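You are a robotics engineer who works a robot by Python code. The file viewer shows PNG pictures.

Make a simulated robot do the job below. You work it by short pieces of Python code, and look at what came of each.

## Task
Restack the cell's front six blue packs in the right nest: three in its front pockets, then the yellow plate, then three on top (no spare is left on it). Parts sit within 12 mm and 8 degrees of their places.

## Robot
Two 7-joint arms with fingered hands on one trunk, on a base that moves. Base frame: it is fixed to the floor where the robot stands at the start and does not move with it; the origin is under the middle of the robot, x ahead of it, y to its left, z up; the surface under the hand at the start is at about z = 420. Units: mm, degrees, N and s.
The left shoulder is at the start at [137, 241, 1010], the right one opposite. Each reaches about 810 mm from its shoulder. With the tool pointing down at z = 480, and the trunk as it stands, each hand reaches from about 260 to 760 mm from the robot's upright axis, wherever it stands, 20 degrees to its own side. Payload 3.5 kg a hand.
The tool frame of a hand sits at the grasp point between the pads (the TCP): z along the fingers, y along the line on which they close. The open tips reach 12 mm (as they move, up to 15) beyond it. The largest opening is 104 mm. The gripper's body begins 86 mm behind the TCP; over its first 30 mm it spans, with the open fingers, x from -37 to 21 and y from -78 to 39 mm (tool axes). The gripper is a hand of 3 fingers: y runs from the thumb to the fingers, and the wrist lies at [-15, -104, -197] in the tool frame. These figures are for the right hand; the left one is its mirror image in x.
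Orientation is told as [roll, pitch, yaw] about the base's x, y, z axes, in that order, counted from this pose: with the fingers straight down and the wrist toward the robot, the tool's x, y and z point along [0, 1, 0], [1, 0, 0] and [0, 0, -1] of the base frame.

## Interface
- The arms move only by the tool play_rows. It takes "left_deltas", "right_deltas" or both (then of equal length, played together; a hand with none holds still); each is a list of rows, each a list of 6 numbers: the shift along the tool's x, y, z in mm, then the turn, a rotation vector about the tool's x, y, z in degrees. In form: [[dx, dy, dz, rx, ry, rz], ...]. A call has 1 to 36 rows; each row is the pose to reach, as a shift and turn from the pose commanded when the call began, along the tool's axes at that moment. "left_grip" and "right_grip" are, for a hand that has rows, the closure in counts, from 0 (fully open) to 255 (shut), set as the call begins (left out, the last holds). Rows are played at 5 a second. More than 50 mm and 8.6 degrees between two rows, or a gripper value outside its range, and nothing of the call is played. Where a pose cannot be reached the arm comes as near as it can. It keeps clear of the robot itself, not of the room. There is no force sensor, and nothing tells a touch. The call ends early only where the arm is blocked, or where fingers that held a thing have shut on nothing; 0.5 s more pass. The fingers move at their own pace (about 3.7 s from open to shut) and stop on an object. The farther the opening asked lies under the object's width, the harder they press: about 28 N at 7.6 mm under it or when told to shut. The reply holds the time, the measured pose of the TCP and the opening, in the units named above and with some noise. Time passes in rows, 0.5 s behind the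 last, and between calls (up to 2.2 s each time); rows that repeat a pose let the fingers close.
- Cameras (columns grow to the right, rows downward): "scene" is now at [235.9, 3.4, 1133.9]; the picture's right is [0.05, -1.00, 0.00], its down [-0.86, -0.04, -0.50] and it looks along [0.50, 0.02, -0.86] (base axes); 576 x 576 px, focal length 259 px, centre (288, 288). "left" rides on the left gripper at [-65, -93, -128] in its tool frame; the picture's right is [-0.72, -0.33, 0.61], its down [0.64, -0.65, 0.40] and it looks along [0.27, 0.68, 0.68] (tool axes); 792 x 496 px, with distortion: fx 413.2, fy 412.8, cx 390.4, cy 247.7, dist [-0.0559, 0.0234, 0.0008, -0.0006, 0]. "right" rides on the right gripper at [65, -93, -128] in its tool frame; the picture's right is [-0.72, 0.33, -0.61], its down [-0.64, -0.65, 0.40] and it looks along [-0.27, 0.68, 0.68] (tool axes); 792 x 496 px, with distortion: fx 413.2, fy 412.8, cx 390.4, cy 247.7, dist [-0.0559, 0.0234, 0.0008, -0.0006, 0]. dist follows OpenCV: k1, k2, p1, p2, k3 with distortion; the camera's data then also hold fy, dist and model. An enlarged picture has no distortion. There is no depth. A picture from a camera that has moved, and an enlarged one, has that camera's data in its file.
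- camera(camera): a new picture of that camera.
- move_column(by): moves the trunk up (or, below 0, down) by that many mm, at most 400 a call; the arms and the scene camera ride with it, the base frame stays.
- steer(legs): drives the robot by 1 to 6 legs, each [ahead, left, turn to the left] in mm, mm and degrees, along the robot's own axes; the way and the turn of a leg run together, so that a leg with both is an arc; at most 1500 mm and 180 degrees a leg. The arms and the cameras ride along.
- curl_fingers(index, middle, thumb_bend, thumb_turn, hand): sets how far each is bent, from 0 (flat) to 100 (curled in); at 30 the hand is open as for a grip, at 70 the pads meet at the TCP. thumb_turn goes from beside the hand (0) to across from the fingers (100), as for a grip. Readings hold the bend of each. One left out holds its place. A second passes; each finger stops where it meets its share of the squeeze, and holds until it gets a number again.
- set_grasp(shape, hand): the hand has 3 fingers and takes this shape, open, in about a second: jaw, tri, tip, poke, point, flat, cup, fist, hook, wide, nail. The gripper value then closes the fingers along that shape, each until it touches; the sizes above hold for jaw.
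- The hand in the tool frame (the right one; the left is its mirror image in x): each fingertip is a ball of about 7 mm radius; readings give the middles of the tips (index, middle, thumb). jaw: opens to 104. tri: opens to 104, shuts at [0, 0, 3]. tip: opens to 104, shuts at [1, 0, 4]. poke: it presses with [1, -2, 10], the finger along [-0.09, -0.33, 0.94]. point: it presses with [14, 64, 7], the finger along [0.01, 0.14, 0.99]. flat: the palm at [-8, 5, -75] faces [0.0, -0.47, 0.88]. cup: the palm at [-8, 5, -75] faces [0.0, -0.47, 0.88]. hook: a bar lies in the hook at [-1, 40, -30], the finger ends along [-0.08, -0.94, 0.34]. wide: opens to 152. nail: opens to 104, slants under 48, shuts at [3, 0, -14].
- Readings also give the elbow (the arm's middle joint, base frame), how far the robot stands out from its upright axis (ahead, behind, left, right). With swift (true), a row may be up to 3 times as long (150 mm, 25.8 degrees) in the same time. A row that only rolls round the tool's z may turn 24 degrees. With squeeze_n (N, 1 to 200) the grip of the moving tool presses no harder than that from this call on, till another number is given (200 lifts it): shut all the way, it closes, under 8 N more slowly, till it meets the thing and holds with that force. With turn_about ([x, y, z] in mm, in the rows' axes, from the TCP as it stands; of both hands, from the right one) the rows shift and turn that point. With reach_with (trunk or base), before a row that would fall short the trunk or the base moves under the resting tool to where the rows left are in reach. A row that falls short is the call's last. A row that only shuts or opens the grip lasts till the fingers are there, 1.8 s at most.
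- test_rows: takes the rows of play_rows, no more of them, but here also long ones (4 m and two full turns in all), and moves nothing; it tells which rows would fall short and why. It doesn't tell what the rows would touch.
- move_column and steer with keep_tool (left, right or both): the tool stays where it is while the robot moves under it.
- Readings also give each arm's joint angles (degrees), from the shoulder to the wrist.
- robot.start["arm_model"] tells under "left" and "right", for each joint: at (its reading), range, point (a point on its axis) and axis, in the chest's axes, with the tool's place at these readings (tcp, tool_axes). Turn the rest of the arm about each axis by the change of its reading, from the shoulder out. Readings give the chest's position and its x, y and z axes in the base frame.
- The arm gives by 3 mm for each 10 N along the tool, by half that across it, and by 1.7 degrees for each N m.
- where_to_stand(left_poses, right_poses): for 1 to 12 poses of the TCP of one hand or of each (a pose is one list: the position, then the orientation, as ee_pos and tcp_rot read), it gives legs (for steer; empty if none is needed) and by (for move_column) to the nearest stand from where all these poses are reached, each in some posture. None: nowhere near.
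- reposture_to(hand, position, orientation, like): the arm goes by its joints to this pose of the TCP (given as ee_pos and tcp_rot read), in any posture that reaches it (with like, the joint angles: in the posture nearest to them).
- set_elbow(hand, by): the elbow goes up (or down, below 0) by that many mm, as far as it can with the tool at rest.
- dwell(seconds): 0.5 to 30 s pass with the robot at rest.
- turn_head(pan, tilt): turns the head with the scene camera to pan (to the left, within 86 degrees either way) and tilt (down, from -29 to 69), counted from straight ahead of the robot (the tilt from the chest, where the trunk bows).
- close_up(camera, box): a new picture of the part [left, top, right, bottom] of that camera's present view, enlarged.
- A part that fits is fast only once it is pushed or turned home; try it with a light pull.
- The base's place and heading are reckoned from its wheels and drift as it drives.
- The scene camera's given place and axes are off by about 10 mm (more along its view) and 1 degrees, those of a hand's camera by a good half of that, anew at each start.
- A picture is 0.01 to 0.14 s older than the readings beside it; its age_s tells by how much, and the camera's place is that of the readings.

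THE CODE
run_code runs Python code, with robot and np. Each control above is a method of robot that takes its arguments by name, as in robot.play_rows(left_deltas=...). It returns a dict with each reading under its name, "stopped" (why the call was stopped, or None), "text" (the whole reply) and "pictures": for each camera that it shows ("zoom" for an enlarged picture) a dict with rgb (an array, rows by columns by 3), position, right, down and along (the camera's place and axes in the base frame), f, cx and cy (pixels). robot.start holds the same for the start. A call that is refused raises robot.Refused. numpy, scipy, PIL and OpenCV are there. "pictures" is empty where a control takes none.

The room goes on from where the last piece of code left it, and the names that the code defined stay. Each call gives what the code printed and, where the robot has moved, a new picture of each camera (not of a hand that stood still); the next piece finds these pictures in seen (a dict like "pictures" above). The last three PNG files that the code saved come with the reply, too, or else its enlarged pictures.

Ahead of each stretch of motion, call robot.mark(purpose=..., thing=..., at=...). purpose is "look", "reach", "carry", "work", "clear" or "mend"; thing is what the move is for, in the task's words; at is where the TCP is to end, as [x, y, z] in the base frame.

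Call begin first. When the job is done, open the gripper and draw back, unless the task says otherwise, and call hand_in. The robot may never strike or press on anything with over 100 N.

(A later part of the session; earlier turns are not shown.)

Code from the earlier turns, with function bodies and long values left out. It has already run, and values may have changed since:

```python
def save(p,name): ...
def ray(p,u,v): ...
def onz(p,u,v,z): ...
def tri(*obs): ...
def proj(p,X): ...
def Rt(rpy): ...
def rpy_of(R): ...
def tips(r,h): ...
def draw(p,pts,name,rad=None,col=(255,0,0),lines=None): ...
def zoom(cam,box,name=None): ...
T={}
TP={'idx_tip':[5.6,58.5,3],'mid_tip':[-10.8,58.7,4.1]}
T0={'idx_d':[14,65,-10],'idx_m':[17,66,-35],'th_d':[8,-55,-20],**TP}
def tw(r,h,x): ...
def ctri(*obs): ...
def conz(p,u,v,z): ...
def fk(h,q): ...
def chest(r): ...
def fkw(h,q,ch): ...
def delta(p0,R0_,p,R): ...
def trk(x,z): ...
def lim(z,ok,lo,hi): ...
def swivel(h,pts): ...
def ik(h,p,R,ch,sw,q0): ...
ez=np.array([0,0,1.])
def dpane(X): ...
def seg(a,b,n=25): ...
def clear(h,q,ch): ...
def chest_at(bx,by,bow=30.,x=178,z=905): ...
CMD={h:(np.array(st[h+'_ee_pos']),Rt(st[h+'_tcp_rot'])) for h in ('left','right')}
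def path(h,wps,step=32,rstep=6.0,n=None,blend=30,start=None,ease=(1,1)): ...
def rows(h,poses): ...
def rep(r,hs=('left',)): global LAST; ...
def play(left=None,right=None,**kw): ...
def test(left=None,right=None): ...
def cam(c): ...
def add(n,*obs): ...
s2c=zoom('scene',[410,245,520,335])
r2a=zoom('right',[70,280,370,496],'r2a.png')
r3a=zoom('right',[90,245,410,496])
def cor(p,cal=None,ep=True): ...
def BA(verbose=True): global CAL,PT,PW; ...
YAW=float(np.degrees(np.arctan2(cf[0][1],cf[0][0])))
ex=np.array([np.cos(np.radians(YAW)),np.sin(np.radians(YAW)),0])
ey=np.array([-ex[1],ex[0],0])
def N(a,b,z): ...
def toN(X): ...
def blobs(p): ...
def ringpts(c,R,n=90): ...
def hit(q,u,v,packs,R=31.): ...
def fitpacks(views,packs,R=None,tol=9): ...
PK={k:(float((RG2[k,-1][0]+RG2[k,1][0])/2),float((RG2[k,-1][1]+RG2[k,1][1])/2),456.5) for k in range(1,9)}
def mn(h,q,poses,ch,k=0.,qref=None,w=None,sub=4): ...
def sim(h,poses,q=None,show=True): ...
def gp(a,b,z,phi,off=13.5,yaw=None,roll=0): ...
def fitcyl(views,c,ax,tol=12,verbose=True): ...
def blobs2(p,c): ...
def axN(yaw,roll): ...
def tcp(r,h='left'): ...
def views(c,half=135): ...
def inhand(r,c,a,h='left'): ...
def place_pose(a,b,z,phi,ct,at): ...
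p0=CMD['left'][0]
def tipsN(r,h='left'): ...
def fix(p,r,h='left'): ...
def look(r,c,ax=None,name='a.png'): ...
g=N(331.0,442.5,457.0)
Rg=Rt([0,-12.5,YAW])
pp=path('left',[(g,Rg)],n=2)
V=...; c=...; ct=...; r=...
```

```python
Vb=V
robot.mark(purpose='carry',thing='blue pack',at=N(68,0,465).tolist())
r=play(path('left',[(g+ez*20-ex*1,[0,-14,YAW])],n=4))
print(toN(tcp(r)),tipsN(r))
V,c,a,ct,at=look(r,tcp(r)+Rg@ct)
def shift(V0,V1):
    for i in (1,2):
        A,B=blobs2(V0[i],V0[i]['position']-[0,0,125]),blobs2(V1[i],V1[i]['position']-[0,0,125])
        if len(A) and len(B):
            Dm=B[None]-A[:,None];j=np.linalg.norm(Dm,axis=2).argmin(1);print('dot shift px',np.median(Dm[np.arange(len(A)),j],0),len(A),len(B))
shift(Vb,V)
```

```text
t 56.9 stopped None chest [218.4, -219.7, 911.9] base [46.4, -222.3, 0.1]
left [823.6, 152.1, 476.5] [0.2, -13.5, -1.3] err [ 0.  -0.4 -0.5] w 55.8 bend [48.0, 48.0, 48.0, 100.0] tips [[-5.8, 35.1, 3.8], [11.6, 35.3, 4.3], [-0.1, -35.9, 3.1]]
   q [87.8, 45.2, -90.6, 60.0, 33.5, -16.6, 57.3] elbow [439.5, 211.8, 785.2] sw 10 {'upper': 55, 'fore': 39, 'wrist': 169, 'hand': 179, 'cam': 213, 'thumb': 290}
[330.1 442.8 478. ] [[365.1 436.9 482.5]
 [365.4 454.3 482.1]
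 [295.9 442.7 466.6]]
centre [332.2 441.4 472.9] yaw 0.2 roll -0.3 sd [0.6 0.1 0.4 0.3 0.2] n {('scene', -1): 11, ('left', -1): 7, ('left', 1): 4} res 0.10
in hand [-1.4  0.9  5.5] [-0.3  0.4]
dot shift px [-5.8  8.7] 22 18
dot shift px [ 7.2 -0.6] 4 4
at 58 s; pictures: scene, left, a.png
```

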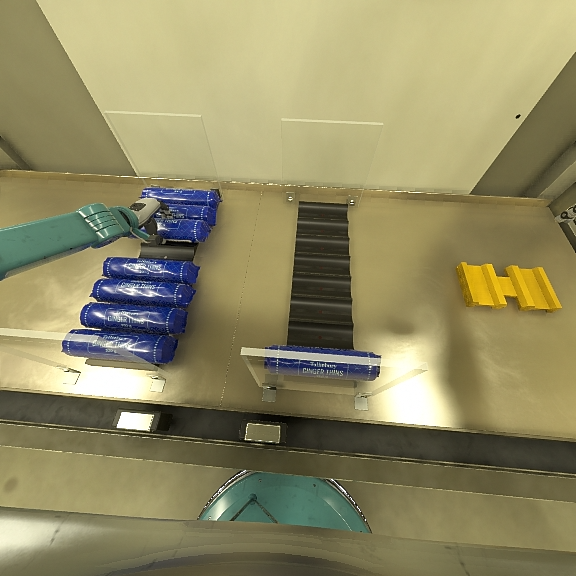

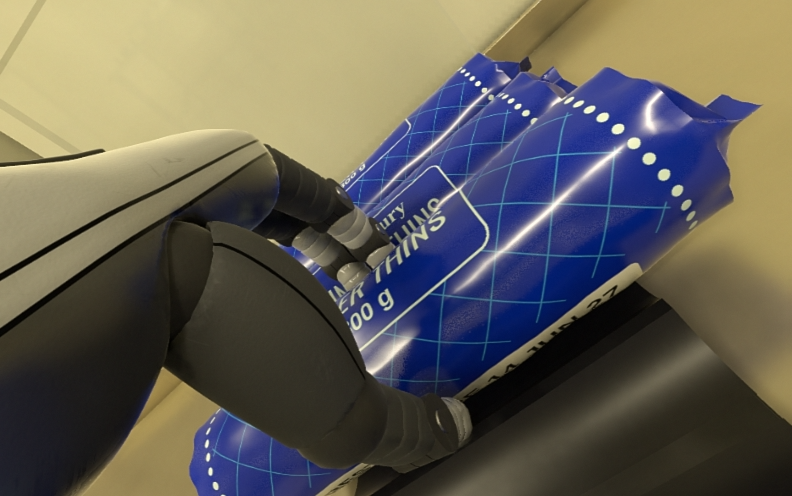

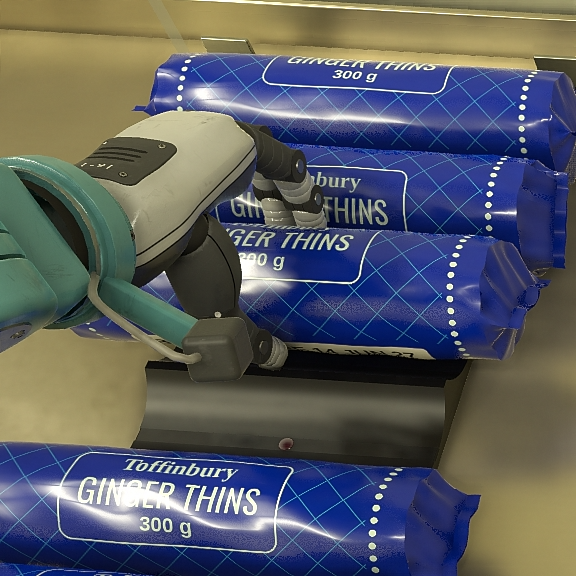

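```python
ct=np.array([-0.8,0.5,6.3]);at_=np.array([1,-0.006,0.]);at_/=np.linalg.norm(at_)
d,Rd=place_pose(70.5,0,461,26,ct,at_)
p0=CMD['left'][0]
pp=path('left',[(p0+ez*62-ex*8-ey*10,None,28),(d+ex*25+ey*15+ez*62,Rd,45),(d+ex*4+ez*16,None)],step=34)
q=sim('left',pp)
if test(pp):
    robot.mark(purpose='carry',thing='blue pack',at=d.tolist())
    r=play(pp);print(toN(tcp(r)),tipsN(r))
    V,c,a,ct2,at=look(r,tcp(r)+Rd@ct)
```

```text
n 20 min clear [47 39 59 69 61 55] q end [ 88.   2. -93.  83.  50. -82.  83.] sw -18 margin [ 75.  25.  54.  44. 110.  30.  89.]
every row is in reach
left fingertips at the last pose, as now bent (base frame): [[590.0, -290.0, 464.0], [591.0, -273.0, 464.0], [527.0, -282.0, 496.0]]
t 62.0 stopped None chest [218.5, -219.8, 911.5] base [46.4, -222.3, 0.1]
left [560.0, -282.4, 481.9] [-0.2, 25.7, -1.6] err [-1.   1.4 -1. ] w 55.8 bend [48.0, 48.0, 49.0, 100.0] tips [[-5.8, 35.1, 3.8], [11.6, 35.3, 4.3], [-0.1, -35.9, 3.1]]
   q [89.1, 2.2, -93.8, 83.9, 50.6, -81.2, 84.5] elbow [501.7, 2.9, 756.4] sw -16 {'upper': 50, 'fore': 56, 'wrist': 57, 'hand': 67, 'cam': 59, 'thumb': 53}
[ 75.6   1.3 483.3] [[105.5  -4.7 464.7]
 [105.6  12.7 464.1]
 [ 41.9   1.4 496.1]]
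centre [ 74.1  -1.4 477.4] yaw 0.8 roll -0.7 sd [0.6 0.1 0.4 0.5 0.3] n {('scene', -1): 8, ('left', -1): 6, ('scene', 1): 10, ('left', 1): 4} res 0.11
in hand [-2.7  1.2  5.9] [-0.7  0.9]
at 62 s; pictures: scene, left, a.png
```

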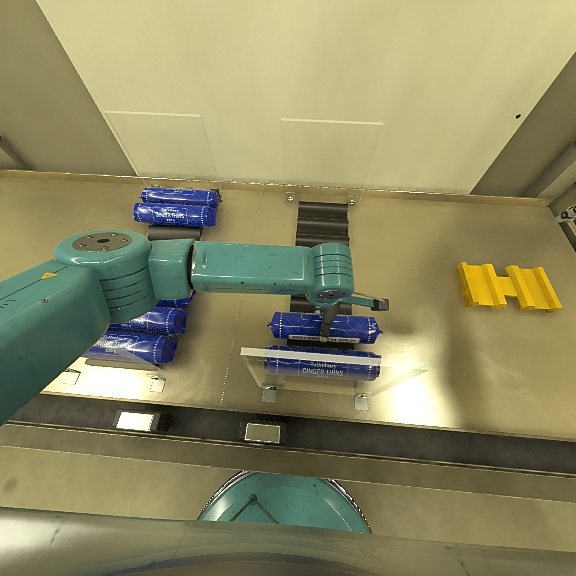

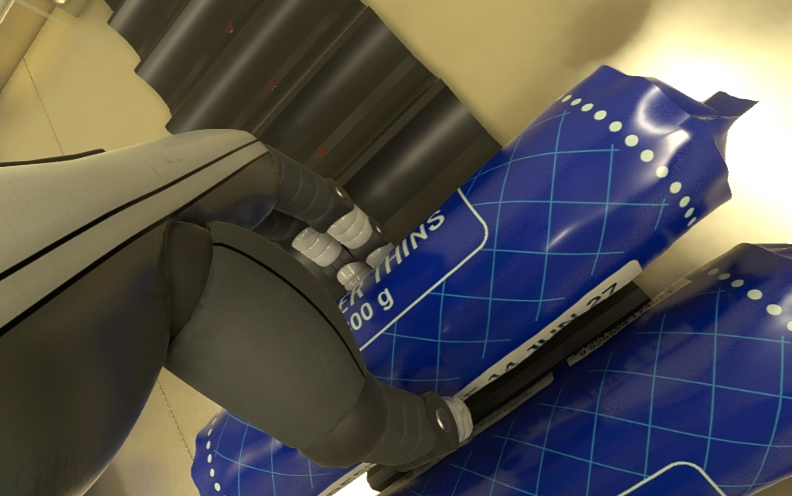

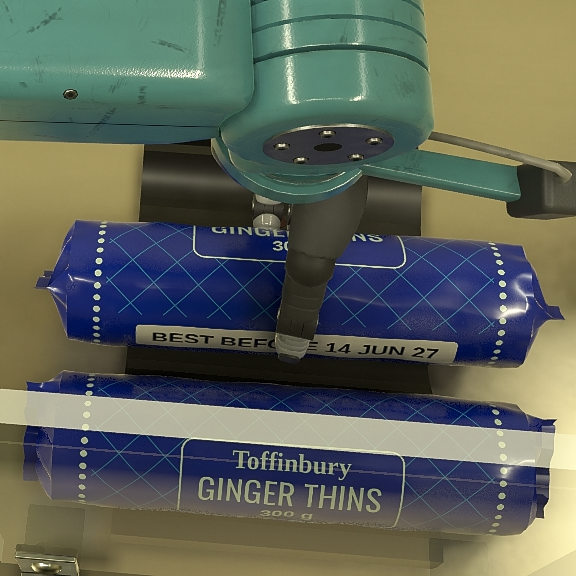

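```python
d=d+ey*0.7
robot.mark(purpose='carry',thing='blue pack',at=d.tolist())
r=play(path('left',[(d,Rd)],n=4));print(toN(tcp(r)),tipsN(r))
robot.mark(purpose='clear',thing='blue pack',at=(d+[4,0,2]).tolist())
r=play(path('left',[(d+ex*4.5+ez*2.5,None)],n=3),left_grip=88);print(toN(tcp(r)),tipsN(r))
V,c,a,_,_=look(r,N(68,0,457));fitcyl(V,N(0,0,457),ey)
p0=CMD['left'][0]
g=N(206,446,464);Rg=Rt([0,20,YAW])
pp=path('left',[(p0+ex*35+ez*65,None,35),(g+[2,-10,70],Rg,30),(g+[0,0,30],None)],step=38)
q=sim('left',pp);q=sim('left',[(g,Rg)],q)
```

```text
t 63.1 stopped None chest [218.1, -219.7, 911.7] base [46.4, -222.3, 0.1]
left [556.1, -282.0, 467.3] [-0.2, 26.2, -1.8] err [-1.   1.   0.4] w 55.4 bend [49.0, 48.0, 49.0, 100.0] tips [[-5.8, 35.1, 3.8], [11.6, 35.3, 4.3], [-0.9, -37.3, 3.1]]
   q [87.4, 2.1, -94.5, 82.5, 49.5, -79.7, 84.1] elbow [496.9, 4.2, 748.1] sw -17 {'upper': 43, 'fore': 48, 'wrist': 52, 'hand': 62, 'cam': 55, 'thumb': 49}
[ 71.4   2.2 468.4] [[101.2  -4.  449.5]
 [101.3  13.4 448.9]
 [ 36.5   1.6 482.1]]
t 64.9 stopped None chest [218.4, -219.8, 911.5] base [46.4, -222.3, 0.1]
left [560.9, -283.6, 469.5] [-0.2, 26.2, -1.7] err [-0.7 -0.5  0.1] w 70.5 bend [43.0, 43.0, 42.0, 99.0] tips [[-5.7, 41.7, 4.3], [10.5, 42.4, 4.2], [-0.1, -42.2, 3.0]]
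   q [87.7, 1.9, -94.1, 81.5, 49.8, -79.7, 83.4] elbow [495.1, 3.3, 748.9] sw -16 {'upper': 44, 'fore': 50, 'wrist': 58, 'hand': 68, 'cam': 61, 'thumb': 55}
[ 76.9   1.9 470. ] [[112.4  -4.1 447.8]
 [113.2  12.1 447.5]
 [ 37.7   2.1 486. ]]
centre [ 68.5  -0.2 457.3] yaw 0.4 roll 1.4 sd [1.  0.2 0.5 0.6 0.3] n {('scene', -1): 8, ('left', -1): 6, ('scene', 1): 9, ('left', 1): 4} res 0.18
in hand [-2.1 -1.9 15.2] [-1.4 -1.1]
centre [ -0.7  -1.4 456.5] yaw 1.2 roll -1.0 sd [2.5 0.4 2.6 1.3 1.5] n {('scene', -1): 2, ('left', -1): 1, ('scene', 1): 5} res 0.08
n 18 min clear [48 54 62 72 65 59] q end [ 91.  54. -85.  75.  71. -55.  24.] sw 4 margin [74. 25. 53. 47. 93. 31. 89.]
n 1 min clear [ 71  51 162 172 173 182] q end [ 89.  51. -85.  70.  71. -51.  23.] sw 6 margin [ 81.  74.  62.  68.  93.  64. 149.]
at 65 s; pictures: scene, left, a.png
```

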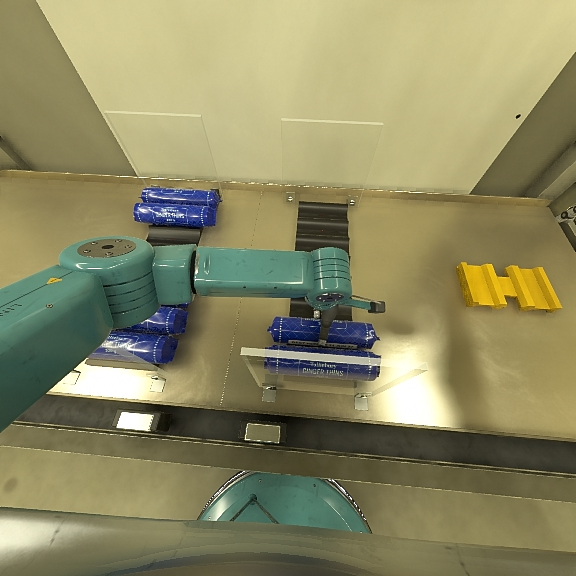

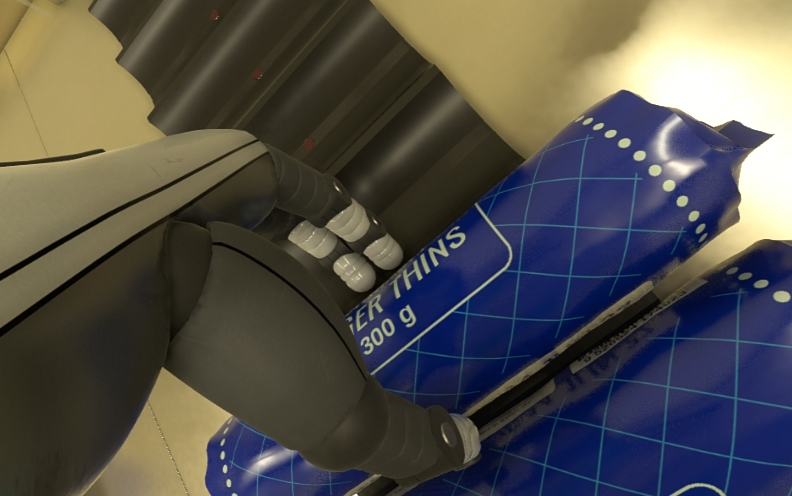

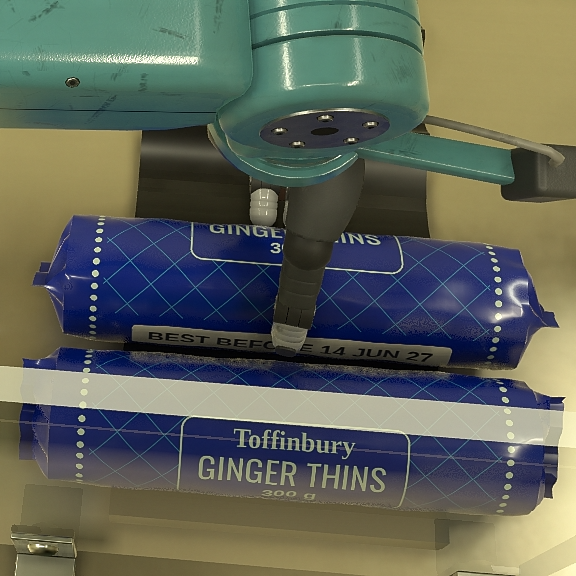

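```python
g=N(209,446,459.6);Rg=Rt([0,19,YAW])
pp=path('left',[(p0+ex*35+ez*65,None,35),(g+[2,-10,75],Rg,30),(g+[0.5,0,32],None)],step=38)
if test(pp):
    robot.mark(purpose='reach',thing='blue pack',at=g.tolist())
    r=play(pp,left_grip=97);print(toN(tcp(r)),tipsN(r))
    V,c,a,_,_=look(r,N(*PK[4]),name='b.png')
    tp=tipsN(r)
    if abs(tp[2,0]-171)<2.5 and np.abs(toN(c)-PK[4]).max()<3.5:
        r=play(path('left',[(g,Rg)],n=6));print(toN(tcp(r)),tipsN(r))
        V,c,a,ct,at=look(r,N(*PK[4]));fitcyl(V,N(*PK[3]),ey)
```

```text
every row is in reach
left fingertips at the last pose, as now bent (base frame): [[741.0, 152.0, 474.0], [741.0, 169.0, 474.0], [662.0, 160.0, 503.0]]
t 69.0 stopped None chest [218.3, -219.8, 911.5] base [46.4, -222.3, 0.1]
left [702.9, 160.8, 491.9] [0.0, 19.4, -1.4] err [-0.3  2.3  0.3] w 65.4 bend [45.0, 45.0, 44.0, 99.0] tips [[-5.9, 39.2, 4.6], [10.5, 39.8, 4.4], [0.0, -40.2, 3.1]]
   q [92.1, 53.6, -86.4, 74.1, 72.1, -53.0, 24.2] elbow [418.6, 241.3, 815.6] sw 5 {'upper': 87, 'fore': 67, 'wrist': 165, 'hand': 175, 'cam': 173, 'thumb': 185}
[209.2 447.5 493. ] [[244.7 441.5 475.7]
 [245.3 457.9 475.7]
 [170.3 447.7 503.5]]
centre [202.4 446.4 458.3] yaw -0.6 roll -0.1 sd [0.3 0.1 0.2 0.2 0.1] n {('scene', -1): 10, ('left', -1): 11, ('scene', 1): 9, ('left', 1): 5} res 0.14
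in hand [-1.2  5.1 35.1] [ 0.5 -0.1]
t 70.8 stopped None chest [218.1, -219.9, 911.5] base [46.4, -222.3, 0.1]
left [703.1, 160.2, 462.1] [0.1, 19.5, -1.2] err [0.4 1.7 2.5] w 65.8 bend [45.0, 45.0, 44.0, 99.0] tips [[-5.9, 39.2, 4.6], [10.5, 39.8, 4.4], [0.0, -41.7, 2.8]]
   q [88.9, 50.8, -86.4, 69.2, 71.9, -49.6, 22.7] elbow [424.1, 238.7, 800.9] sw 6 {'upper': 71, 'fore': 51, 'wrist': 163, 'hand': 173, 'cam': 173, 'thumb': 184}
[208.8 447.2 462.6] [[244.2 441.3 445.2]
 [244.9 457.7 445.2]
 [168.6 447.2 473.9]]
centre [205.  447.2 456.9] yaw -0.4 roll 0.1 sd [0.3 0.1 0.2 0.2 0.1] n {('scene', -1): 10, ('left', -1): 9, ('scene', 1): 9, ('left', 1): 4} res 0.10
in hand [-0.  -1.7  6.7] [ 0.4 -0.1]
centre [133.  443.1 456.4] yaw -0.2 roll -0.3 sd [1.9 2.4 3.3 0.5 0.5] n {('scene', -1): 9, ('scene', 1): 4} res 0.13
at 71 s; pictures: scene, left, b.png, a.png
```

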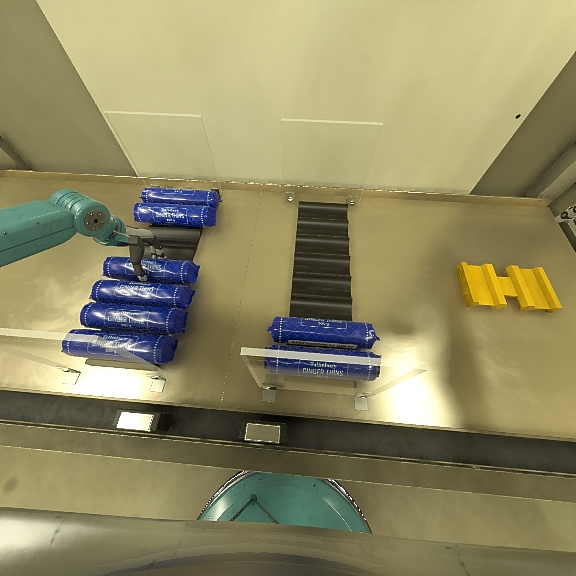

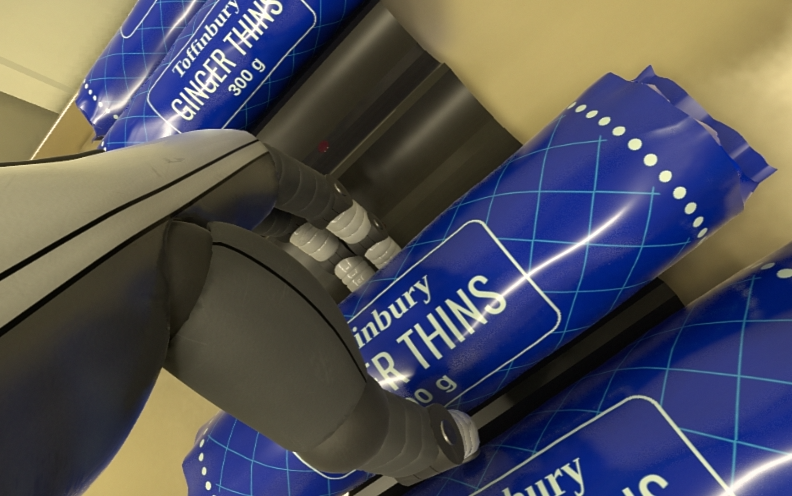

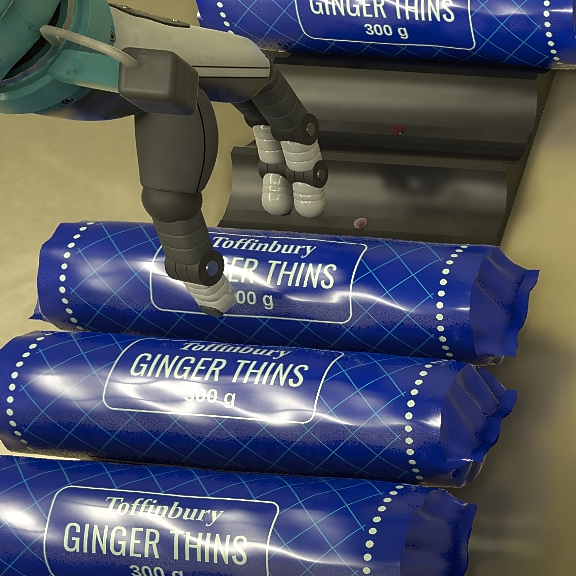

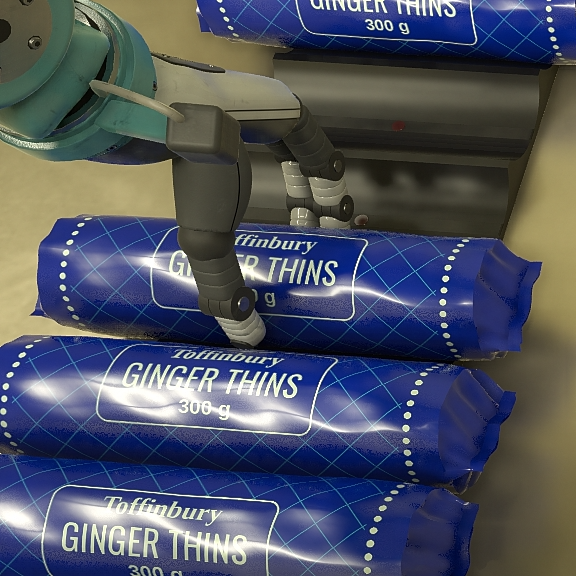

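```python
g=N(209,445.5,458.6);Rg=Rt([0,17,YAW])
pp=path('left',[(g,Rg)],n=2)
r=play(pp+[pp[-1]]*4,left_grip=255,squeeze_n=16)
print(toN(tcp(r)),tipsN(r))
V,c,a,ct,at=look(r,c,name=None)
if r['left_width']>52 and ct[2]<9:
    robot.mark(purpose='carry',thing='blue pack',at=N(135,0,465).tolist())
    r=play(path('left',[(g+ez*20+ex*2,None)],n=4))
    print(toN(tcp(r)),tipsN(r))
    V,c,a,ct,at=look(r,tcp(r)+Rg@ct)
```

```text
t 72.7 stopped None chest [218.0, -220.0, 911.6] base [46.4, -222.3, 0.1]
left [703.0, 159.6, 460.4] [0.1, 17.1, -1.3] err [0.3 1.6 1.8] w 57.8 bend [49.0, 47.0, 47.0, 100.0] tips [[-6.1, 34.2, 4.5], [11.1, 36.5, 3.6], [-0.5, -39.6, 3.0]]
   q [88.1, 52.2, -86.4, 71.7, 69.0, -47.2, 25.4] elbow [417.3, 239.8, 798.5] sw 7 {'upper': 72, 'fore': 47, 'wrist': 154, 'hand': 164, 'cam': 167, 'thumb': 184}
[209.1 447.3 461.5] [[240.4 441.2 447.1]
 [242.9 458.4 447.3]
 [170.4 446.9 470.3]]
centre [207.2 446.7 459. ] yaw -0.6 roll 0.3 sd [0.3 0.1 0.3 0.2 0.2] n {('scene', -1): 10, ('left', -1): 9, ('scene', 1): 9, ('left', 1): 4} res 0.12
in hand [-0.7 -1.1  2.9] [ 0.4 -0.3]
t 73.8 stopped None chest [218.5, -219.7, 911.4] base [46.4, -222.3, 0.1]
left [703.6, 159.5, 479.8] [0.2, 17.5, -1.3] err [-1.1  1.5  1.2] w 55.9 bend [48.0, 48.0, 48.0, 100.0] tips [[-6.2, 35.2, 4.4], [11.1, 36.5, 3.6], [-0.2, -37.4, 3.5]]
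   q [89.7, 53.6, -85.6, 74.4, 69.2, -50.1, 25.9] elbow [416.3, 243.4, 808.6] sw 6 {'upper': 80, 'fore': 57, 'wrist': 157, 'hand': 167, 'cam': 169, 'thumb': 184}
[209.8 446.8 480.2] [[242.  440.5 465.4]
 [243.5 457.8 465.9]
 [173.  446.6 488.1]]
centre [209.1 446.4 476.7] yaw -0.6 roll 0.3 sd [0.3 0.1 0.2 0.2 0.1] n {('scene', -1): 12, ('left', -1): 10, ('scene', 1): 8, ('left', 1): 4} res 0.11
in hand [-0.4  0.5  3.6] [ 0.4 -0.2]
at 74 s; pictures: scene, left, a.png
```

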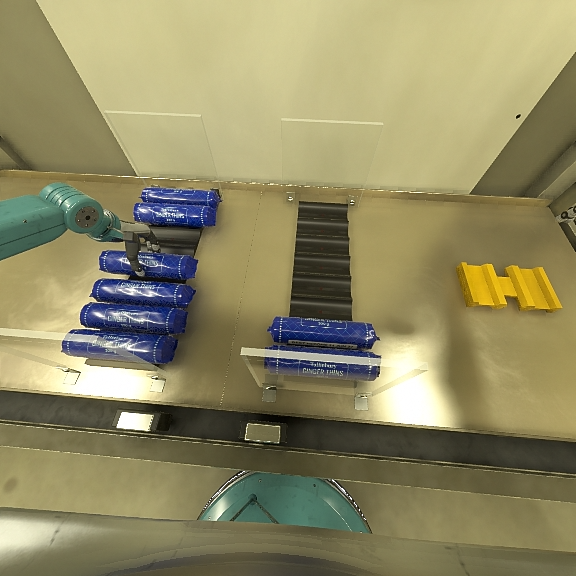

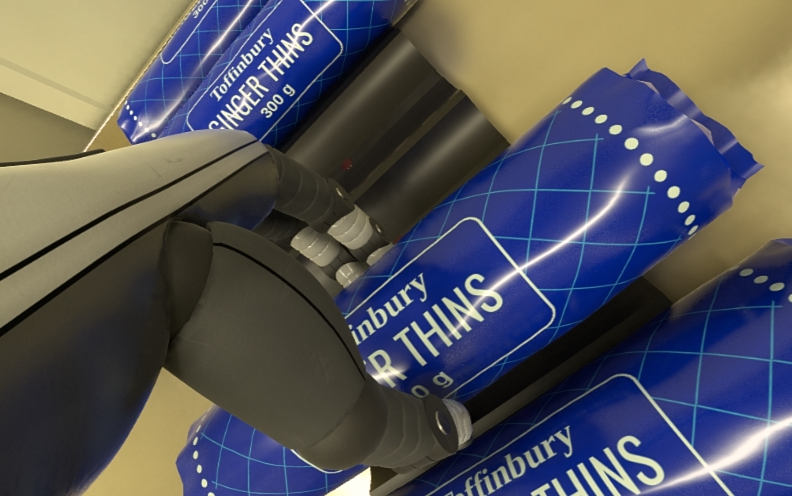

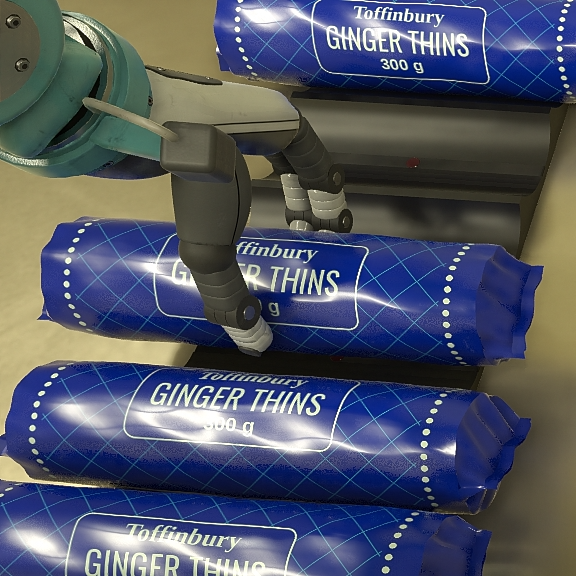

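```python
d,Rd=place_pose(138.5,-0.5,462,23.5,np.array([-0.8,0.5,3.6]),np.array([1,0,0.]))
p0=CMD['left'][0]
pp=path('left',[(p0+ez*58+ex*3-ey*12,None,28),(d+ex*15+ey*15+ez*62,Rd,40),(d+ex*3+ez*14,None,8),(d,None)],step=34,ease=(1,2))
q=sim('left',pp)
if test(pp):
    robot.mark(purpose='carry',thing='blue pack',at=d.tolist())
    r=play(pp);print(toN(tcp(r)),tipsN(r))
    V,c,a,ct2,at=look(r,tcp(r)+Rd@ct,name=None)
    if np.abs(toN(c)-[138,0,462]).max()<4:
        robot.mark(purpose='clear',thing='blue pack',at=(d+[4,0,2]).tolist())
        r=play(path('left',[(d+ex*5+ez*3.5,None)],n=3),left_grip=92);print(toN(tcp(r)),tipsN(r))
        V,c,a,_,_=look(r,N(135,0,457))
```

```text
n 20 min clear [ 64  60 109 119 117 116] q end [ 89.  -3. -92.  66.  51. -74.  74.] sw -15 margin [74. 20. 55. 50. 95. 35. 98.]
every row is in reach
left fingertips at the last pose, as now bent (base frame): [[653.0, -292.0, 448.0], [655.0, -275.0, 448.0], [588.0, -284.0, 478.0]]
t 78.7 stopped None chest [218.2, -219.8, 911.8] base [46.4, -222.3, 0.1]
left [623.8, -285.8, 466.4] [0.1, 23.3, -1.1] err [ 0.1 -0.2  0.9] w 55.9 bend [49.0, 48.0, 48.0, 100.0] tips [[-6.2, 35.2, 4.4], [11.1, 36.5, 3.6], [-0.2, -37.4, 3.5]]
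   q [89.8, -2.8, -93.0, 66.0, 51.1, -73.8, 74.6] elbow [499.5, -22.1, 759.9] sw -14 {'upper': 67, 'fore': 73, 'wrist': 109, 'hand': 119, 'cam': 117, 'thumb': 117}
[140.   -0.6 467.3] [[170.6  -6.7 449.3]
 [172.   10.6 449.5]
 [104.2  -0.9 478.8]]
centre [140.   -2.  463.6] yaw -0.6 roll -0.2 sd [0.6 0.1 0.4 0.5 0.3] n {('scene', -1): 8, ('left', -1): 7, ('scene', 1): 9, ('left', 1): 4} res 0.08
in hand [-1.4  1.5  3.4] [0.8 0. ]
t 79.8 stopped None chest [218.3, -219.8, 911.7] base [46.4, -222.3, 0.1]
left [628.8, -285.3, 468.0] [0.0, 23.6, -1.1] err [ 0.1  0.4 -1. ] w 67.7 bend [45.0, 45.0, 43.0, 100.0] tips [[-5.5, 38.6, 4.2], [11.3, 40.3, 4.6], [1.5, -41.7, 2.8]]
   q [90.1, -2.8, -92.5, 65.1, 51.9, -73.8, 73.3] elbow [498.2, -23.5, 764.3] sw -14 {'upper': 68, 'fore': 74, 'wrist': 115, 'hand': 125, 'cam': 122, 'thumb': 121}
[144.4   0.9 469.1] [[178.1  -4.5 449.8]
 [179.4  12.3 448.7]
 [105.    2.3 483.2]]
centre [135.7  -0.4 457.6] yaw 0.5 roll 1.3 sd [0.6 0.1 0.4 0.6 0.3] n {('scene', -1): 6, ('left', -1): 8, ('scene', 1): 8, ('left', 1): 3} res 0.10
in hand [-1.3 -3.4 14. ] [-0.8 -1.1]
at 81 s; pictures: scene, left, a.png
```

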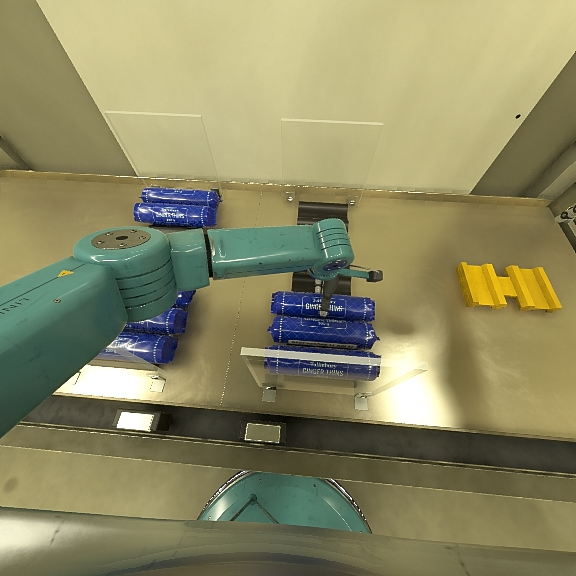

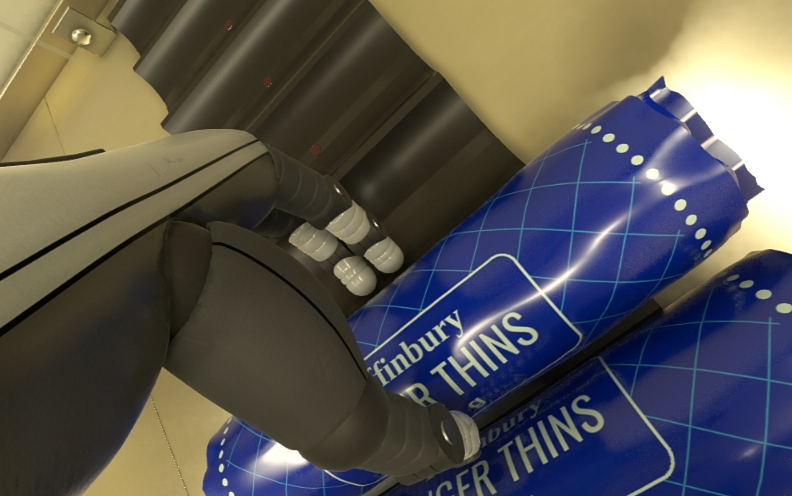

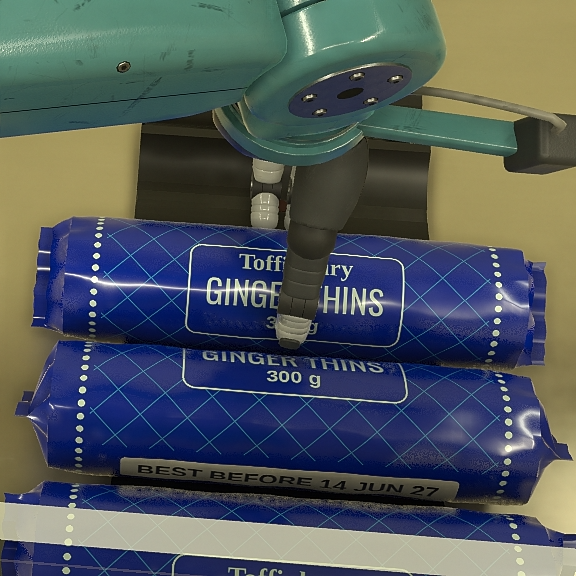

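```python
pc=np.mean([PW[n] for n in ('wFL','wFR','wNL','wNR')],0)
rc=np.mean([PW[n] for n in ('pl3','pl6','pl4','pl5')],0);print(pc,rc,np.mean([PW[n] for n in ('pl8','pl11')],0),[PW[n] for n in ('pl1','pl12','pl10')])
print('end',conz(r3a,106,269,pc[2]),conz(r2a,102,279,pc[2]),conz(s2c,559,364,451.3),conz(s2c,124,178,pc[2]))
PY=-1.15
Rp=Rt([0,2.5,PY]);gpl=np.array([pc[0],pc[1],440.3])+Rp[:,0]*2.4
p0=CMD['left'][0]
g=N(141.8,441,459.6);Rg=Rt([0,19,YAW])
ppl=path('left',[(p0+ex*30+ez*65,None,35),(g+[2,-10,75],Rg,30),(g+[0.5,0,45],None)],step=38)
ppr=path('right',[(gpl+[0,0,42],Rp)],n=len(ppl))
q=sim('left',ppl);sim('left',[(g,Rg)],q);q=sim('right',ppr);q=sim('right',path('right',[(gpl,Rp)],start=ppr[-1]),q)
dpl=N(67.7,0,502);Rdp=Rt([0,2.5,90+YAW])
sim('right',path('right',[(gpl+[0,20,95],None),(dpl+ex*45+ez*35-ey*60,Rdp),(dpl+ex*10+ez*30,None),(dpl,None)],start=(gpl,Rp)),q)
if test(ppl,ppr):
    robot.mark(purpose='reach',thing='yellow plate',at=gpl.tolist())
    r=play(ppl,ppr,left_grip=97,right_grip=68)
    print(tcp(r,'right'),tips(r,'right'))
    r15=r
    r15a=zoom('right',[100,150,620,496],'a.png');s15a=zoom('scene',[450,220,570,330],'b.png');s15b=zoom('scene',[250,265,400,415],'c.png')
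    for k in range(3): fitcyl([s15b],N(67.2*k+.5,0,456.8),ey)
```

```text
[ 714.8 -767.   440.2] [ 715.6 -733.   451.4] [ 714.1 -808.2  451.3] [array([ 657.3, -660.3,  451.2]), array([ 776.6, -662.8,  451.4]), array([ 772.4, -873.3,  451.5])]
end [ 654.8 -660.9  440.2] [ 655.1 -660.1  440.2] [ 652.9 -870.9  451.3] [ 773.9 -661.7  440.2]
n 17 min clear [ 71  60 101 111 106 118] q end [ 91.  66. -88.  95.  65. -53.  37.] sw 9 margin [73. 20. 55. 41. 99. 36. 99.]
n 1 min clear [ 98  33  94 104 106 117] q end [ 87.  62. -90.  89.  62. -47.  37.] sw 11 margin [ 83.  85.  57.  55. 102.  68. 135.]
n 17 min clear [215 266 355 365 299 381] q end [ 60.  53. -30.  54.  70. -45. -17.] sw -22 margin [110.  74. 117.  52.  93.  57. 155.]
n 2 min clear [199 240 365 375 320 414] q end [ 62.  47. -30.  42.  72. -41. -26.] sw -25 margin [108.  70. 117.  40.  92.  72. 146.]
n 24 min clear [144  54  72  73  15  99] q end [ 61.  32. -56. 107.  64. -69. -35.] sw -36 margin [105.  55.  91.  36.  88.  43. 130.]
every row is in reach
left fingertips at the last pose, as now bent (base frame): [[672.0, 149.0, 488.0], [672.0, 166.0, 488.0], [595.0, 156.0, 516.0]]
right fingertips at the last pose, as now bent (base frame): [[772.0, -759.0, 476.0], [773.0, -776.0, 475.0], [655.0, -763.0, 483.0]]
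t 84.5 stopped None chest [218.6, -219.3, 910.3] base [46.4, -222.3, 0.1]
left [634.4, 155.7, 503.6] [-0.2, 19.5, -1.2] err [-1.5  0.7 -1. ] w 65.2 bend [45.0, 45.0, 45.0, 99.0] tips [[-5.5, 38.6, 4.2], [11.3, 40.3, 4.6], [-0.2, -40.5, 2.6]]
   q [91.1, 66.0, -88.8, 95.6, 65.1, -53.4, 36.5] elbow [371.4, 284.7, 831.3] sw 9 {'upper': 119, 'fore': 59, 'wrist': 100, 'hand': 110, 'cam': 105, 'thumb': 116}
right [714.4, -765.1, 483.3] [-0.2, 2.7, -1.2] err [-0.4 -0.5  1. ] w 76.9 bend [41.0, 41.0, 40.0, 99.0] tips [[6.4, 45.0, 4.4], [-11.0, 45.2, 3.7], [0.4, -45.9, 2.7]]
   q [60.1, 52.8, -29.3, 54.6, 68.8, -45.9, -16.2] elbow [360.3, -692.6, 752.3] sw -22 {'upper': 214, 'fore': 266, 'wrist': 364, 'hand': 374, 'cam': 319, 'thumb': 414}
[ 714.5 -764.6  483.6] [[ 759.3 -759.7  476.8]
 [ 759.1 -777.1  477.5]
 [ 668.4 -763.7  482.8]]
centre [  1.7  -1.2 456.6] yaw 0.5 roll -0.3 sd [1.4 0.6 2.2 1.  2. ] n {('scene', -1): 3, ('scene', 1): 5} res 0.08
centre [ 68.   -0.7 457.1] yaw 0.2 roll 0.1 sd [1.  0.4 1.5 0.7 1.3] n {('scene', -1): 8, ('scene', 1): 11} res 0.05
centre [135.3  -1.  456.5] yaw 0.0 roll -0.2 sd [1.  0.5 1.8 0.8 1.5] n {('scene', -1): 6, ('scene', 1): 8} res 0.04
at 85 s; pictures: scene, right, left, a.png, b.png, c.png
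```

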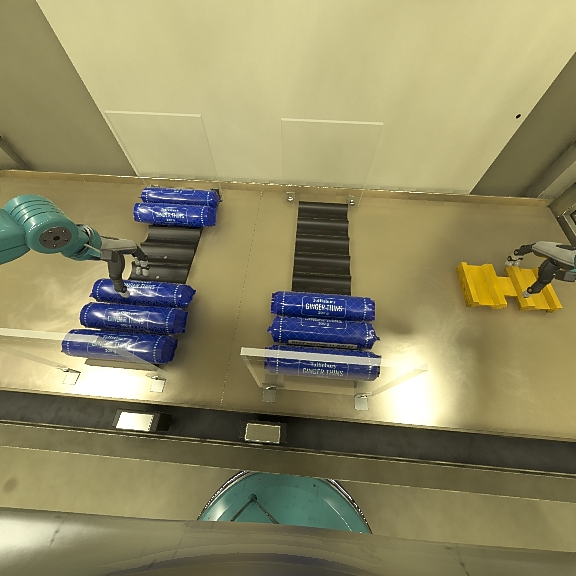

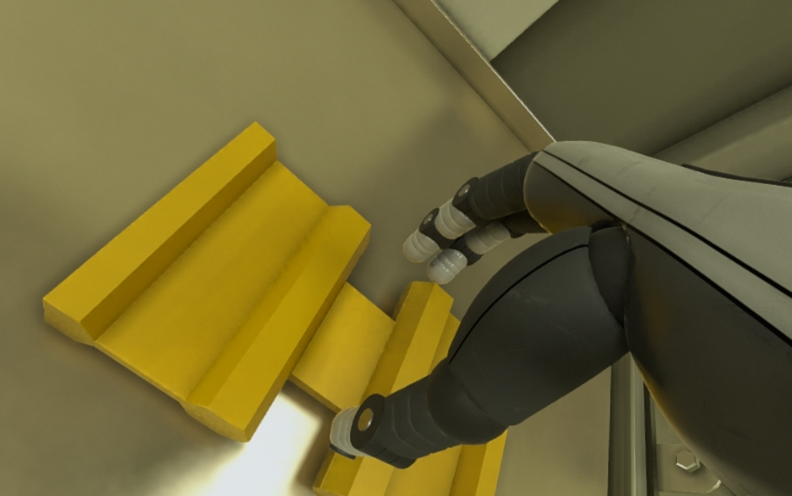

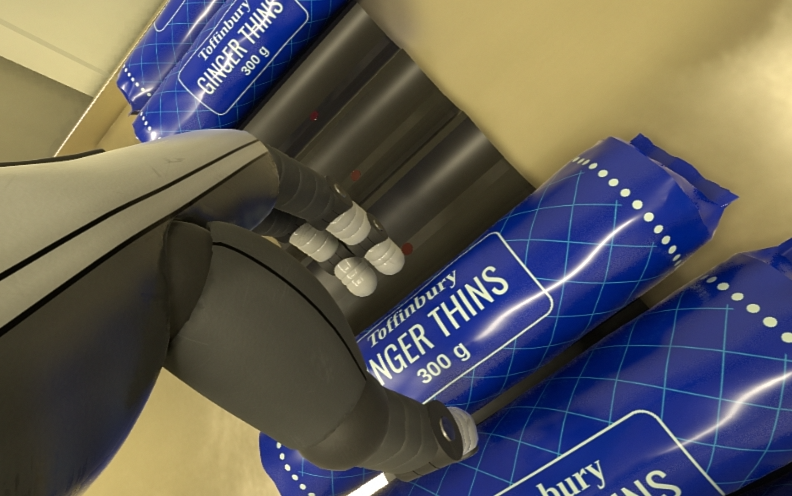

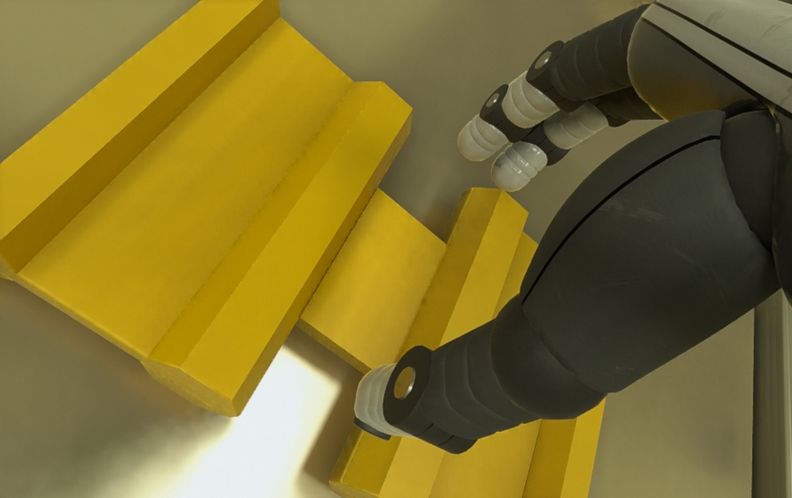

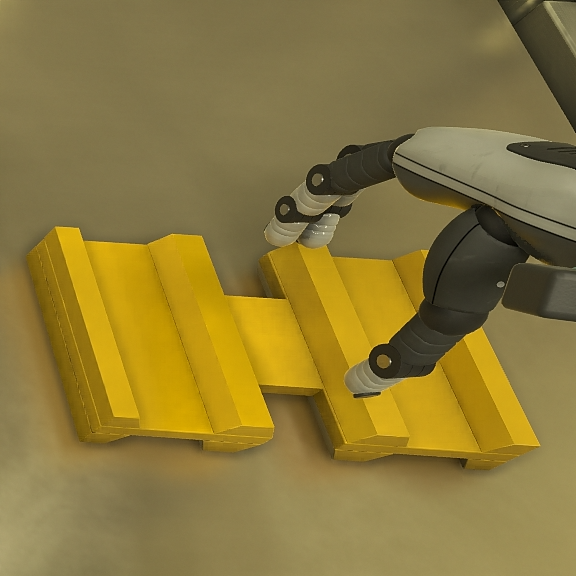

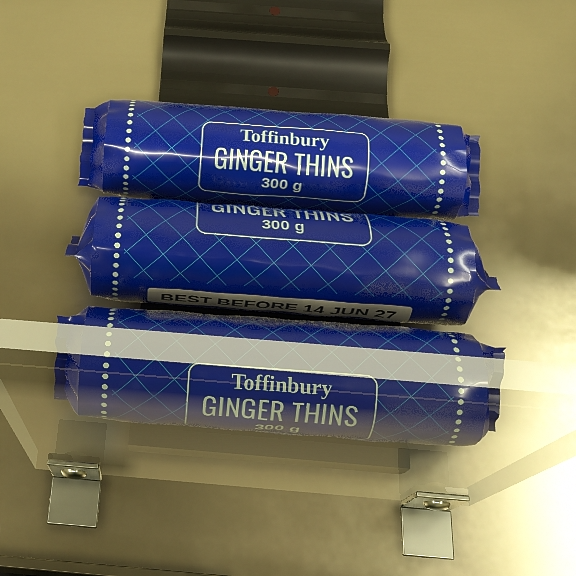

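```python
fix(r15a,r15,'right')
add('wFL',(r15a,380,187));add('wFR',(r15a,447,244),(s15a,285,299));add('wNL',(r15a,299,317));add('wNR',(s15a,323,389))
add('pl5',(r15a,382,82),(s15a,171,234));add('pl6',(r15a,412,109),(s15a,202,236));add('pl7',(r15a,503,190),(s15a,296,243));add('pl8',(r15a,528,212));add('pl3',(r15a,235,402),(s15a,274,427));add('pl4',(r15a,181,367),(s15a,240,425))
add('pl1',(s15a,113,417));add('pl2',(s15a,139,419));add('pl12',(s15a,55,226));add('pl13',(s15a,78,228));add('pl11',(s15a,409,436))
T['idx_d41']=[(s15a,284,209,r15,'right'),(r15a,493,100,r15,'right')];T0['idx_d41']=[14,47,-12]
T['idx_m41']=[(s15a,317,179,r15,'right'),(r15a,542,60,r15,'right')];T0['idx_m41']=[16,45,-36]
T['th_d41']=[(s15a,383,361,r15,'right'),(r15a,404,382,r15,'right')];T0['th_d41']=[9,-48,-20]
T['idx_tip41']=[(s15a,280,231,r15,'right'),(r15a,476,143,r15,'right')];T0['idx_tip41']=TP['idx_tip41']=[6.2,45,4]
T['mid_tip41']=[(r15a,509,173,r15,'right')];T0['mid_tip41']=TP['mid_tip41']=[-11,45.2,4]
BA(False)
for n in ('wFL','wFR','wNL','wNR','pl1','pl12','pl10','pl3','pl7'): print(n,PW[n])
def onx(p,u,v,x):
    o,d=ray(cor(p),u,v);return o+d*(x-o[0])/d[0]
print(ctri((r15a,297,325),(r3a,376,321),(r2a,358,322)))
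print({k:PT[k] for k in PT if k.endswith('41')})
print([toN(PW[f'dot{i}']) for i in (1,2,3)],toN(PW['Rp_tfl']),toN(PW['Rp_tfr']),toN(PW['Lp_tfr']))
s15c=zoom('scene',[485,275,545,320],'a.png')
q_=cor(s15c);X=PW['wNR'];X2=PW['pl3']
draw(q_,[X,X-[0,0,6],X2,X2-[0,0,30]],'a.png');
```

```text
scene [-0.41, -0.4, -0.71, 2.74, 7.58, -4.12] [0.05, 0.03, 0.02, 0.48, 0.69, 0.71]
left [0.41, -0.08, -0.36, -3.99, 1.44, 9.64] [0.04, 0.04, 0.04, 0.38, 0.4, 0.86]
right [0.14, -0.51, -0.17, -4.62, 1.36, -4.11] [0.04, 0.03, 0.03, 0.37, 0.41, 0.84]
ep [-0.48, 3.08, 0.09] [0.18, 0.36, 0.02]
cost 150.38488428228226 [(('p6_0', 'scene', 1), array([-2.6,  0.9])), (('p6_S', 'scene', 1), array([-2.6,  0.5]))]
wFL [ 744.5 -750.   439.8]
wFR [ 743.6 -784.8  439.7]
wNL [ 687.9 -747.8  439.7]
wNR [ 687.2 -783.2  439.7]
pl1 [ 658.1 -660.1  450.1]
pl12 [ 777.7 -662.6  450.4]
pl10 [ 773.5 -873.1  450.5]
pl3 [ 657.  -740.1  450.2]
pl7 [ 775.  -793.3  450.5]
(array([ 686.6, -748.8,  438. ]), [0.4, 0.9, 0.5])
{'idx_d41': array([ 14.5,  48.4, -12.8]), 'idx_m41': array([ 17. ,  46.4, -38.3]), 'th_d41': array([  8.9, -49.1, -18.7]), 'idx_tip41': array([ 6.1, 45.4,  3.7]), 'mid_tip41': array([-11. ,  45.3,   3.9])}
[array([  1. ,   0.1, 425.1]), array([ 68.4,   0.2, 425.1]), array([135.4,   0.2, 425.1])] [-44.5 130.3 679.6] [ -45.1 -112.8  679.6] [-44.8 329.  679.5]
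at 85 s; pictures: a.png
```

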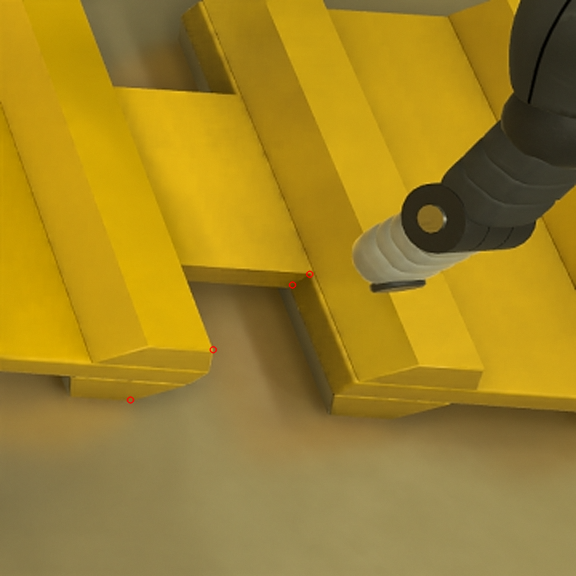

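```python
Rp=Rt([0,1.5,PY]);gpl=np.array([716.0,-764.3,438.8])
robot.mark(purpose='reach',thing='yellow plate',at=gpl.tolist())
r=play(right=path('right',[(gpl,Rp)],n=6))
print(tcp(r,'right'),tips(r,'right'))
r16a=fix(zoom('right',[200,130,560,496],'a.png'),r,'right');s16a=zoom('scene',[475,255,555,330],'b.png')
draw(cor(r16a),[PW[n] for n in ('wFL','wFR','wNL','wNR','pl3','pl6','pl7')],'a.png');
```

```text
t 86.0 stopped None chest [218.6, -219.3, 910.3] base [46.4, -222.3, 0.1]
right [714.4, -766.4, 438.0] [0.0, 1.8, -1.2] err [-1.6 -2.1 -0.8] w 76.9 bend [41.0, 41.0, 40.0, 99.0] tips [[6.4, 45.0, 4.4], [-11.0, 45.2, 3.7], [0.4, -45.9, 2.7]]
   q [61.1, 46.7, -28.3, 43.1, 71.6, -40.5, -26.5] elbow [374.3, -669.6, 732.8] sw -26 {'upper': 198, 'fore': 239, 'wrist': 364, 'hand': 374, 'cam': 319, 'thumb': 414}
[ 714.9 -765.6  438.7] [[ 759.4 -760.9  432.2]
 [ 759.2 -778.3  432.9]
 [ 668.5 -765.   436.7]]
at 86 s; pictures: scene, right, b.png, a.png
```

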